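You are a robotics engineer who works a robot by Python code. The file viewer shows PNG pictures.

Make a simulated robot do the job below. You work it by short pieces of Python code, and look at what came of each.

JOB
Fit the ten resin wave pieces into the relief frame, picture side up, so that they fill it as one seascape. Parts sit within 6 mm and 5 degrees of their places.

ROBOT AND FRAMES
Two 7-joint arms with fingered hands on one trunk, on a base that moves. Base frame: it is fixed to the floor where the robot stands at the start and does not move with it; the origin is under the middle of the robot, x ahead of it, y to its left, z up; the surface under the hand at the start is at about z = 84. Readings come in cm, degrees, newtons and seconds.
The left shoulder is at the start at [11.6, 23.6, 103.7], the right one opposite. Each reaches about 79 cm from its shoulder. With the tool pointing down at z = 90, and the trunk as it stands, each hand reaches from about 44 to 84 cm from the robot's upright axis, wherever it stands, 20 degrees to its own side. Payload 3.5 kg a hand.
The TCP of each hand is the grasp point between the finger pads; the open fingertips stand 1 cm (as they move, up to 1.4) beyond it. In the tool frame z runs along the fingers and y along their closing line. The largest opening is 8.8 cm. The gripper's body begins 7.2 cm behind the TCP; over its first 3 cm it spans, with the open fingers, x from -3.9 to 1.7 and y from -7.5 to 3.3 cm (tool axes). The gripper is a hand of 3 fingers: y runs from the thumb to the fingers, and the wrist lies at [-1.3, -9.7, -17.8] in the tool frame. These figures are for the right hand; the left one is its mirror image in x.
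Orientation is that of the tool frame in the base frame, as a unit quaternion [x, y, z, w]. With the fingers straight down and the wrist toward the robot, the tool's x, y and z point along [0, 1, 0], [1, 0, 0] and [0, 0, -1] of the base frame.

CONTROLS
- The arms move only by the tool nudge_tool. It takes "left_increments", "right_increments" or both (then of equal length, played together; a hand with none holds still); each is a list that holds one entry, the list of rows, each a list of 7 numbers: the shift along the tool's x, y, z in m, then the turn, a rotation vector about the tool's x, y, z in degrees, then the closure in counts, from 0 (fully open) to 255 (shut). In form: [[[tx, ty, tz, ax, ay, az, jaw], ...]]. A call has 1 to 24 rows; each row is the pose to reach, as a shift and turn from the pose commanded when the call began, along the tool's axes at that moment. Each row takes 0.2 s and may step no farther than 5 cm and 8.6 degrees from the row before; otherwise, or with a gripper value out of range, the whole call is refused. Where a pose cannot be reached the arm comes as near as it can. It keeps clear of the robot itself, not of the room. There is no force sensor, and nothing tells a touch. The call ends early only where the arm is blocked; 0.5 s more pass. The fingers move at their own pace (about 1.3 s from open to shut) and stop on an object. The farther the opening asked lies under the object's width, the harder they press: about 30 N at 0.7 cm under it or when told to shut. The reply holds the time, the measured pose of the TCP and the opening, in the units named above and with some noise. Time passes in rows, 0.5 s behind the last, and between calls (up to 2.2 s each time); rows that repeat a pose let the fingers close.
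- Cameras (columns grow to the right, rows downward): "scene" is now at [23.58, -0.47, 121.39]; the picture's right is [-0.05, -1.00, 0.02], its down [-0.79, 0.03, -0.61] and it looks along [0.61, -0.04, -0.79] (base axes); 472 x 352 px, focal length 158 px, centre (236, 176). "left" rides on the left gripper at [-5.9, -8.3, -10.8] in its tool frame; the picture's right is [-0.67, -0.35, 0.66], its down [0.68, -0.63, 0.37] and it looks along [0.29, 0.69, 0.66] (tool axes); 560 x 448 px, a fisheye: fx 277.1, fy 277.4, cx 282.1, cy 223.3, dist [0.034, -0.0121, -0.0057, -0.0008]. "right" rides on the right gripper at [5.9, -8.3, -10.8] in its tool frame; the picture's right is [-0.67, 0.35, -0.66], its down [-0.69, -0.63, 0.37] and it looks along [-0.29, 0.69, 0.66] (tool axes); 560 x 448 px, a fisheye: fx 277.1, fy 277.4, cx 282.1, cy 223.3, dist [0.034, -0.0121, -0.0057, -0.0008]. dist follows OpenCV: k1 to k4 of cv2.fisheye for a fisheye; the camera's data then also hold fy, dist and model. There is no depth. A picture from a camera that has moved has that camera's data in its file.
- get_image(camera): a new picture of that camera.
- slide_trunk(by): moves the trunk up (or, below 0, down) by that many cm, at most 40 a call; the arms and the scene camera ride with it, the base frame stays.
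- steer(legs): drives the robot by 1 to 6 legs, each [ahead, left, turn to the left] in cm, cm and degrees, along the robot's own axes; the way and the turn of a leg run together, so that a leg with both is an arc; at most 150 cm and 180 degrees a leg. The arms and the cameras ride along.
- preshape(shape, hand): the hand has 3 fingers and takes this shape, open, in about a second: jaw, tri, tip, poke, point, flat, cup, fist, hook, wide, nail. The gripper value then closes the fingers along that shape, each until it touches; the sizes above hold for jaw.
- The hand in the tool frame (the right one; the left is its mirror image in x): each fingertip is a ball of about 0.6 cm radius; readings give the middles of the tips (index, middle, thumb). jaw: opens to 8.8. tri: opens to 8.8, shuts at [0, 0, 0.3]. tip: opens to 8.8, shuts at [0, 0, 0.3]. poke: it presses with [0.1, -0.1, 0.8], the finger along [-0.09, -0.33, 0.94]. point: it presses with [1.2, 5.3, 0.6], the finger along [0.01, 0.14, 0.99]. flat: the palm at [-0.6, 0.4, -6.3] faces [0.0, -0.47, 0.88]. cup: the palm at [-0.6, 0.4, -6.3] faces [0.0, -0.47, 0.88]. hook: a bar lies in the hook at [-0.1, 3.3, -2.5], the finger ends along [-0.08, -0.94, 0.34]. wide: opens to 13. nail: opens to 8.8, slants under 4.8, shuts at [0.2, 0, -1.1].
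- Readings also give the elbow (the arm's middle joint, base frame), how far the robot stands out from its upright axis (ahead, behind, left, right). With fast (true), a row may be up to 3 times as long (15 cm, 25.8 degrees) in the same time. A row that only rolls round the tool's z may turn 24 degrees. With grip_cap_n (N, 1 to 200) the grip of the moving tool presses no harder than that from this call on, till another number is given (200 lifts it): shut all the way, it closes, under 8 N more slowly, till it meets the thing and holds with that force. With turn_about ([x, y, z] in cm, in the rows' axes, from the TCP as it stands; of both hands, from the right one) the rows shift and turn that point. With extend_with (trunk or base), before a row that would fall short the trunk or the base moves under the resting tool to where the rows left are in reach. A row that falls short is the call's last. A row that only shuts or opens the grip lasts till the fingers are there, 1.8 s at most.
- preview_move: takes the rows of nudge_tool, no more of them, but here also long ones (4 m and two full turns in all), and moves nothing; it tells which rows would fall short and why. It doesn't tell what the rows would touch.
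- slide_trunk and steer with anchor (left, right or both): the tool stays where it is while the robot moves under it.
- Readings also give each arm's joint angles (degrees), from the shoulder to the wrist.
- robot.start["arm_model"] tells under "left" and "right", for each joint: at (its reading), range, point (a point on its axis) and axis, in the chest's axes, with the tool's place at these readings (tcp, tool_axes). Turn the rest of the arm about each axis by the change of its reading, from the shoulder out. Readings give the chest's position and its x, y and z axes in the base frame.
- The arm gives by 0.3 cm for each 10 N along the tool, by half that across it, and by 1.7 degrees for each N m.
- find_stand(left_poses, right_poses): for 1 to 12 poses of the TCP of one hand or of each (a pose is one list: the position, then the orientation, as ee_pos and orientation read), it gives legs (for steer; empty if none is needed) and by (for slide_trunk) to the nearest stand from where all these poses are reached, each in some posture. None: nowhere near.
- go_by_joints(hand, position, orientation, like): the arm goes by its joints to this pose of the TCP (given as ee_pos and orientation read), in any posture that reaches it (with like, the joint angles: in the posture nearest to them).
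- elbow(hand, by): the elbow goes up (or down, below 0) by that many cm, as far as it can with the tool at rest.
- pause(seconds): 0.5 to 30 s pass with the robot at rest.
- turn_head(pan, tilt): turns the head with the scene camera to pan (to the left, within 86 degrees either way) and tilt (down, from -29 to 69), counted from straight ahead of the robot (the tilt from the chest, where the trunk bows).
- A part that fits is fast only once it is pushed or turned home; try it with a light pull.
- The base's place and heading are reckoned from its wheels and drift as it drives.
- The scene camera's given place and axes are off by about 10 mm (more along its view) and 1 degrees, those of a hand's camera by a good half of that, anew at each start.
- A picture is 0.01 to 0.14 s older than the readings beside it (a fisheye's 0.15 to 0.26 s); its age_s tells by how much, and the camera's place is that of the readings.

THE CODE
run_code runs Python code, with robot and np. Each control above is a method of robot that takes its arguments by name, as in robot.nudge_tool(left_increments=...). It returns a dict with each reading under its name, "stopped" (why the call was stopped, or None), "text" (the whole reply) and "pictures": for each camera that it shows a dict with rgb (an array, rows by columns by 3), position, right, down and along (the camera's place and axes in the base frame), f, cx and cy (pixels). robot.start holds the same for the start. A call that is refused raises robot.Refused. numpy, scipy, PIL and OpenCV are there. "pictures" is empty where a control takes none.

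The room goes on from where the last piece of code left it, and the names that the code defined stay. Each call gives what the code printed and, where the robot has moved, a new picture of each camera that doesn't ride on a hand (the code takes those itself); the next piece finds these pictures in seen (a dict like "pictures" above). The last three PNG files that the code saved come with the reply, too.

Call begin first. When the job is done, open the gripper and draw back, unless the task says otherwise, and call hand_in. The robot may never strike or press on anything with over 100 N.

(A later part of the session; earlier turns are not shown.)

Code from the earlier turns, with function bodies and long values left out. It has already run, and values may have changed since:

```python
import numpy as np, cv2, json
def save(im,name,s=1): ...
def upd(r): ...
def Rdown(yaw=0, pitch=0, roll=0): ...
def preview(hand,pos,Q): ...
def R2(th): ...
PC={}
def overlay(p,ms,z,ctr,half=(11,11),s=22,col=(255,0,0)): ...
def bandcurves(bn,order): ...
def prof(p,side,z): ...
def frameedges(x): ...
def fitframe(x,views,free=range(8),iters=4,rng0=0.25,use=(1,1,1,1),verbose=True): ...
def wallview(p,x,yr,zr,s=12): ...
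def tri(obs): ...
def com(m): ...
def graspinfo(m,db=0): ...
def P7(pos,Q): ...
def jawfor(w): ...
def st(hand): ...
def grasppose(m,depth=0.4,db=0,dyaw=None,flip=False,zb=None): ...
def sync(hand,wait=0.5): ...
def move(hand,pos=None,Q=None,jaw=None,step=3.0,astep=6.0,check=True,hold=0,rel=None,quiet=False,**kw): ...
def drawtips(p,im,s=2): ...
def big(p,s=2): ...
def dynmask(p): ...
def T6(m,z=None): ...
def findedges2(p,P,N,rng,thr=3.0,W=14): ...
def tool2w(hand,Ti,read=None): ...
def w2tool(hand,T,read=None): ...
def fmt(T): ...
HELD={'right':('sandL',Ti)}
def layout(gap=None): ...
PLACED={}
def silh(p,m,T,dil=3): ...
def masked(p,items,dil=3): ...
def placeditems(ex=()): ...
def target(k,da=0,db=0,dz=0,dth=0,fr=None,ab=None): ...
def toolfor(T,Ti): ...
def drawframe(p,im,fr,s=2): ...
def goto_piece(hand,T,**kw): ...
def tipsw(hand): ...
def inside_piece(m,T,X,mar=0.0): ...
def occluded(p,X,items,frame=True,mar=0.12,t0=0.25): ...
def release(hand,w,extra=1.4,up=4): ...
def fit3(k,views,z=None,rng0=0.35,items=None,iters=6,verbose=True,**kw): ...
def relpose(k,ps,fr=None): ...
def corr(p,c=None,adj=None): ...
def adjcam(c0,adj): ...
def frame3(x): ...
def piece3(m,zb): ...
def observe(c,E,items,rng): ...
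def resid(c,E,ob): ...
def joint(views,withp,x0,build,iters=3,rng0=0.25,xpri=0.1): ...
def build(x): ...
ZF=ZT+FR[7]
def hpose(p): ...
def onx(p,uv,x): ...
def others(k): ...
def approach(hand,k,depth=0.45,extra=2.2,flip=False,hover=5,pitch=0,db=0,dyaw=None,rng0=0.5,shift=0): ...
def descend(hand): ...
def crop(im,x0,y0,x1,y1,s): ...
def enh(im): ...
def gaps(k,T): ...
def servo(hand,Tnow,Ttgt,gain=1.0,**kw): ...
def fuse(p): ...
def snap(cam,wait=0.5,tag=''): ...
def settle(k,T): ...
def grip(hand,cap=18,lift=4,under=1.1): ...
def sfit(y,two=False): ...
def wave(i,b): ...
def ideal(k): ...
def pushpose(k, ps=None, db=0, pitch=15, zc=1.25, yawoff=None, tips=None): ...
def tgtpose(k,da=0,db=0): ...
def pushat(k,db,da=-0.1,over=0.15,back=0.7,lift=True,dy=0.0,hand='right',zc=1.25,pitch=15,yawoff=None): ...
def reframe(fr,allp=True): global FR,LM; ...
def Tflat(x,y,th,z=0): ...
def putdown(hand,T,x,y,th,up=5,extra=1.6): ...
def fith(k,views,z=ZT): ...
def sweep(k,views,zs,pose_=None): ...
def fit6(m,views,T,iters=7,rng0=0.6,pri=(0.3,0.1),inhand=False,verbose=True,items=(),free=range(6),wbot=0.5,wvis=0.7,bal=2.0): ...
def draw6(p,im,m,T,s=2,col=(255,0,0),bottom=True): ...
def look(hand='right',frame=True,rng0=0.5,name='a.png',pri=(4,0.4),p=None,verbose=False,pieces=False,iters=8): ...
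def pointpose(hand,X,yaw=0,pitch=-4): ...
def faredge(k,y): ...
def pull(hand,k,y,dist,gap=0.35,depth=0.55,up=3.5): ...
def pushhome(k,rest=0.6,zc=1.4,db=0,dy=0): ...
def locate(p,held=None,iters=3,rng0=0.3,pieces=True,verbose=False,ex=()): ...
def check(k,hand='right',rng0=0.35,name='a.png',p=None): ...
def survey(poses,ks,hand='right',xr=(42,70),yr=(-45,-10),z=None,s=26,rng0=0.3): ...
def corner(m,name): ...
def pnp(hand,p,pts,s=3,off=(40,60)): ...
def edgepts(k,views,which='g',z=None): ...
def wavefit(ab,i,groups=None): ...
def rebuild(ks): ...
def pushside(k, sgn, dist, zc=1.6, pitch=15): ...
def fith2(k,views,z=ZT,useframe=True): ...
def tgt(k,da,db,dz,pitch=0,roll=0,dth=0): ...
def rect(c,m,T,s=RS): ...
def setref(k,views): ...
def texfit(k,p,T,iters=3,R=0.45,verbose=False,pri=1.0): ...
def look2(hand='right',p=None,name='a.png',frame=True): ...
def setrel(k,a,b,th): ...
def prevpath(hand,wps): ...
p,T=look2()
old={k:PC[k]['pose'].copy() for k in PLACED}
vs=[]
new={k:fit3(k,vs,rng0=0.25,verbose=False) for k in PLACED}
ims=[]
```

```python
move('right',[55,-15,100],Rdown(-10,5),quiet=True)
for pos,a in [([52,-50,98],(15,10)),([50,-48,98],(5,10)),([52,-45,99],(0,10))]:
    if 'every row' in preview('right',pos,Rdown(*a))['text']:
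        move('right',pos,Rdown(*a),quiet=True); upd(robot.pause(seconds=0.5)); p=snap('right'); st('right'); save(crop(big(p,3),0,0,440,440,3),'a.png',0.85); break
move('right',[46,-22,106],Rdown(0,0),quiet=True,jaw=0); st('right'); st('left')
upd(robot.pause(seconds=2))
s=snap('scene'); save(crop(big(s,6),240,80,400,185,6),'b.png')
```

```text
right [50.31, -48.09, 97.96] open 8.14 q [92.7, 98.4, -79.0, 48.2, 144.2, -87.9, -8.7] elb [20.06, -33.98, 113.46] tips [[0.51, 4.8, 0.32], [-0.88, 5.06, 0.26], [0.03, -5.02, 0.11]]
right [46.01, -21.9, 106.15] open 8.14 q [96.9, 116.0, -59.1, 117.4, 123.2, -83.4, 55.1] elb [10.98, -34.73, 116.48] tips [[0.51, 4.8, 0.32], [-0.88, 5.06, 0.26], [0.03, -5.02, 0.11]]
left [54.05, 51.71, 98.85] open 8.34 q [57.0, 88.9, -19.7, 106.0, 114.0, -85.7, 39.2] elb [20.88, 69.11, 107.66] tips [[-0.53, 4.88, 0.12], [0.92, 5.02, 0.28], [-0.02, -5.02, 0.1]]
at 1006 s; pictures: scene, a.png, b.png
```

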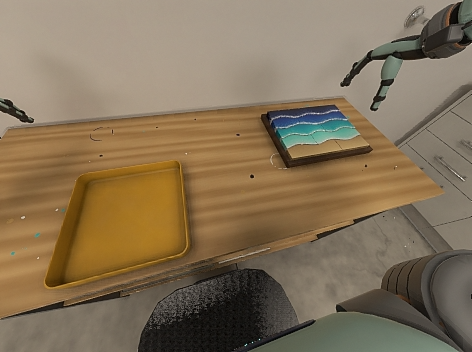

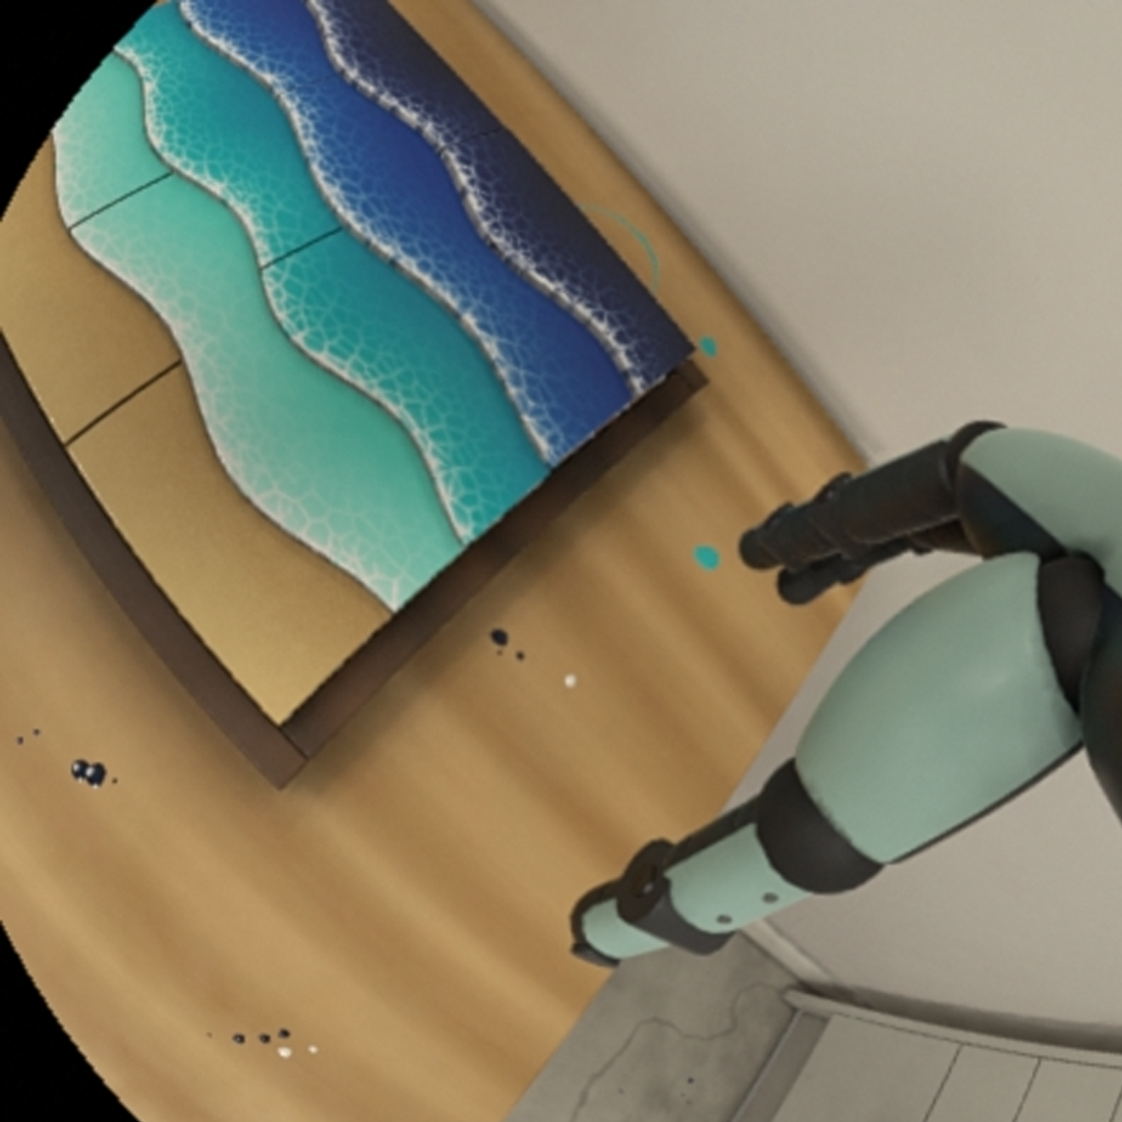

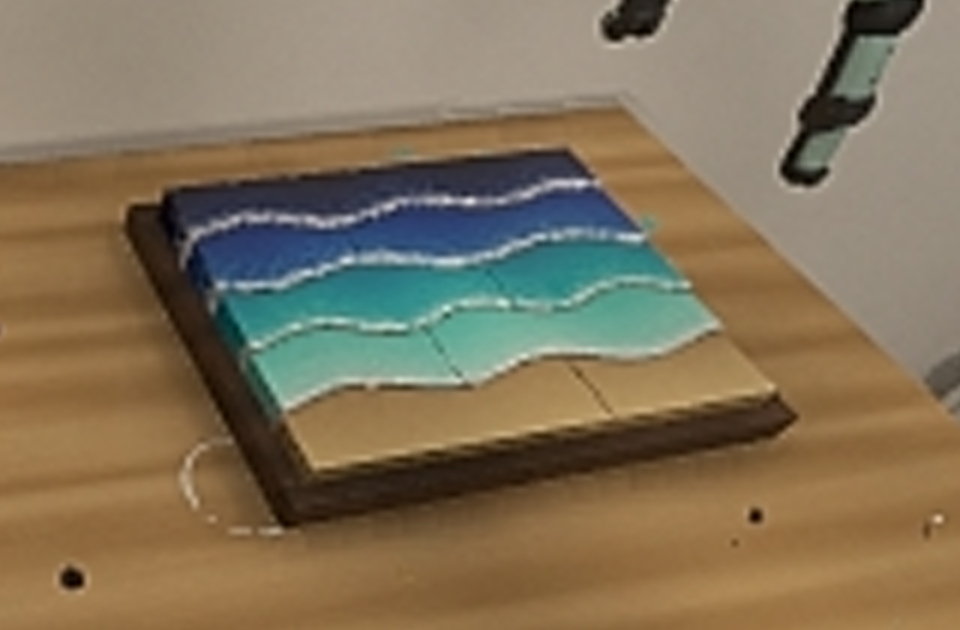

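Request:
hand_in()

```text
Handed in.
```

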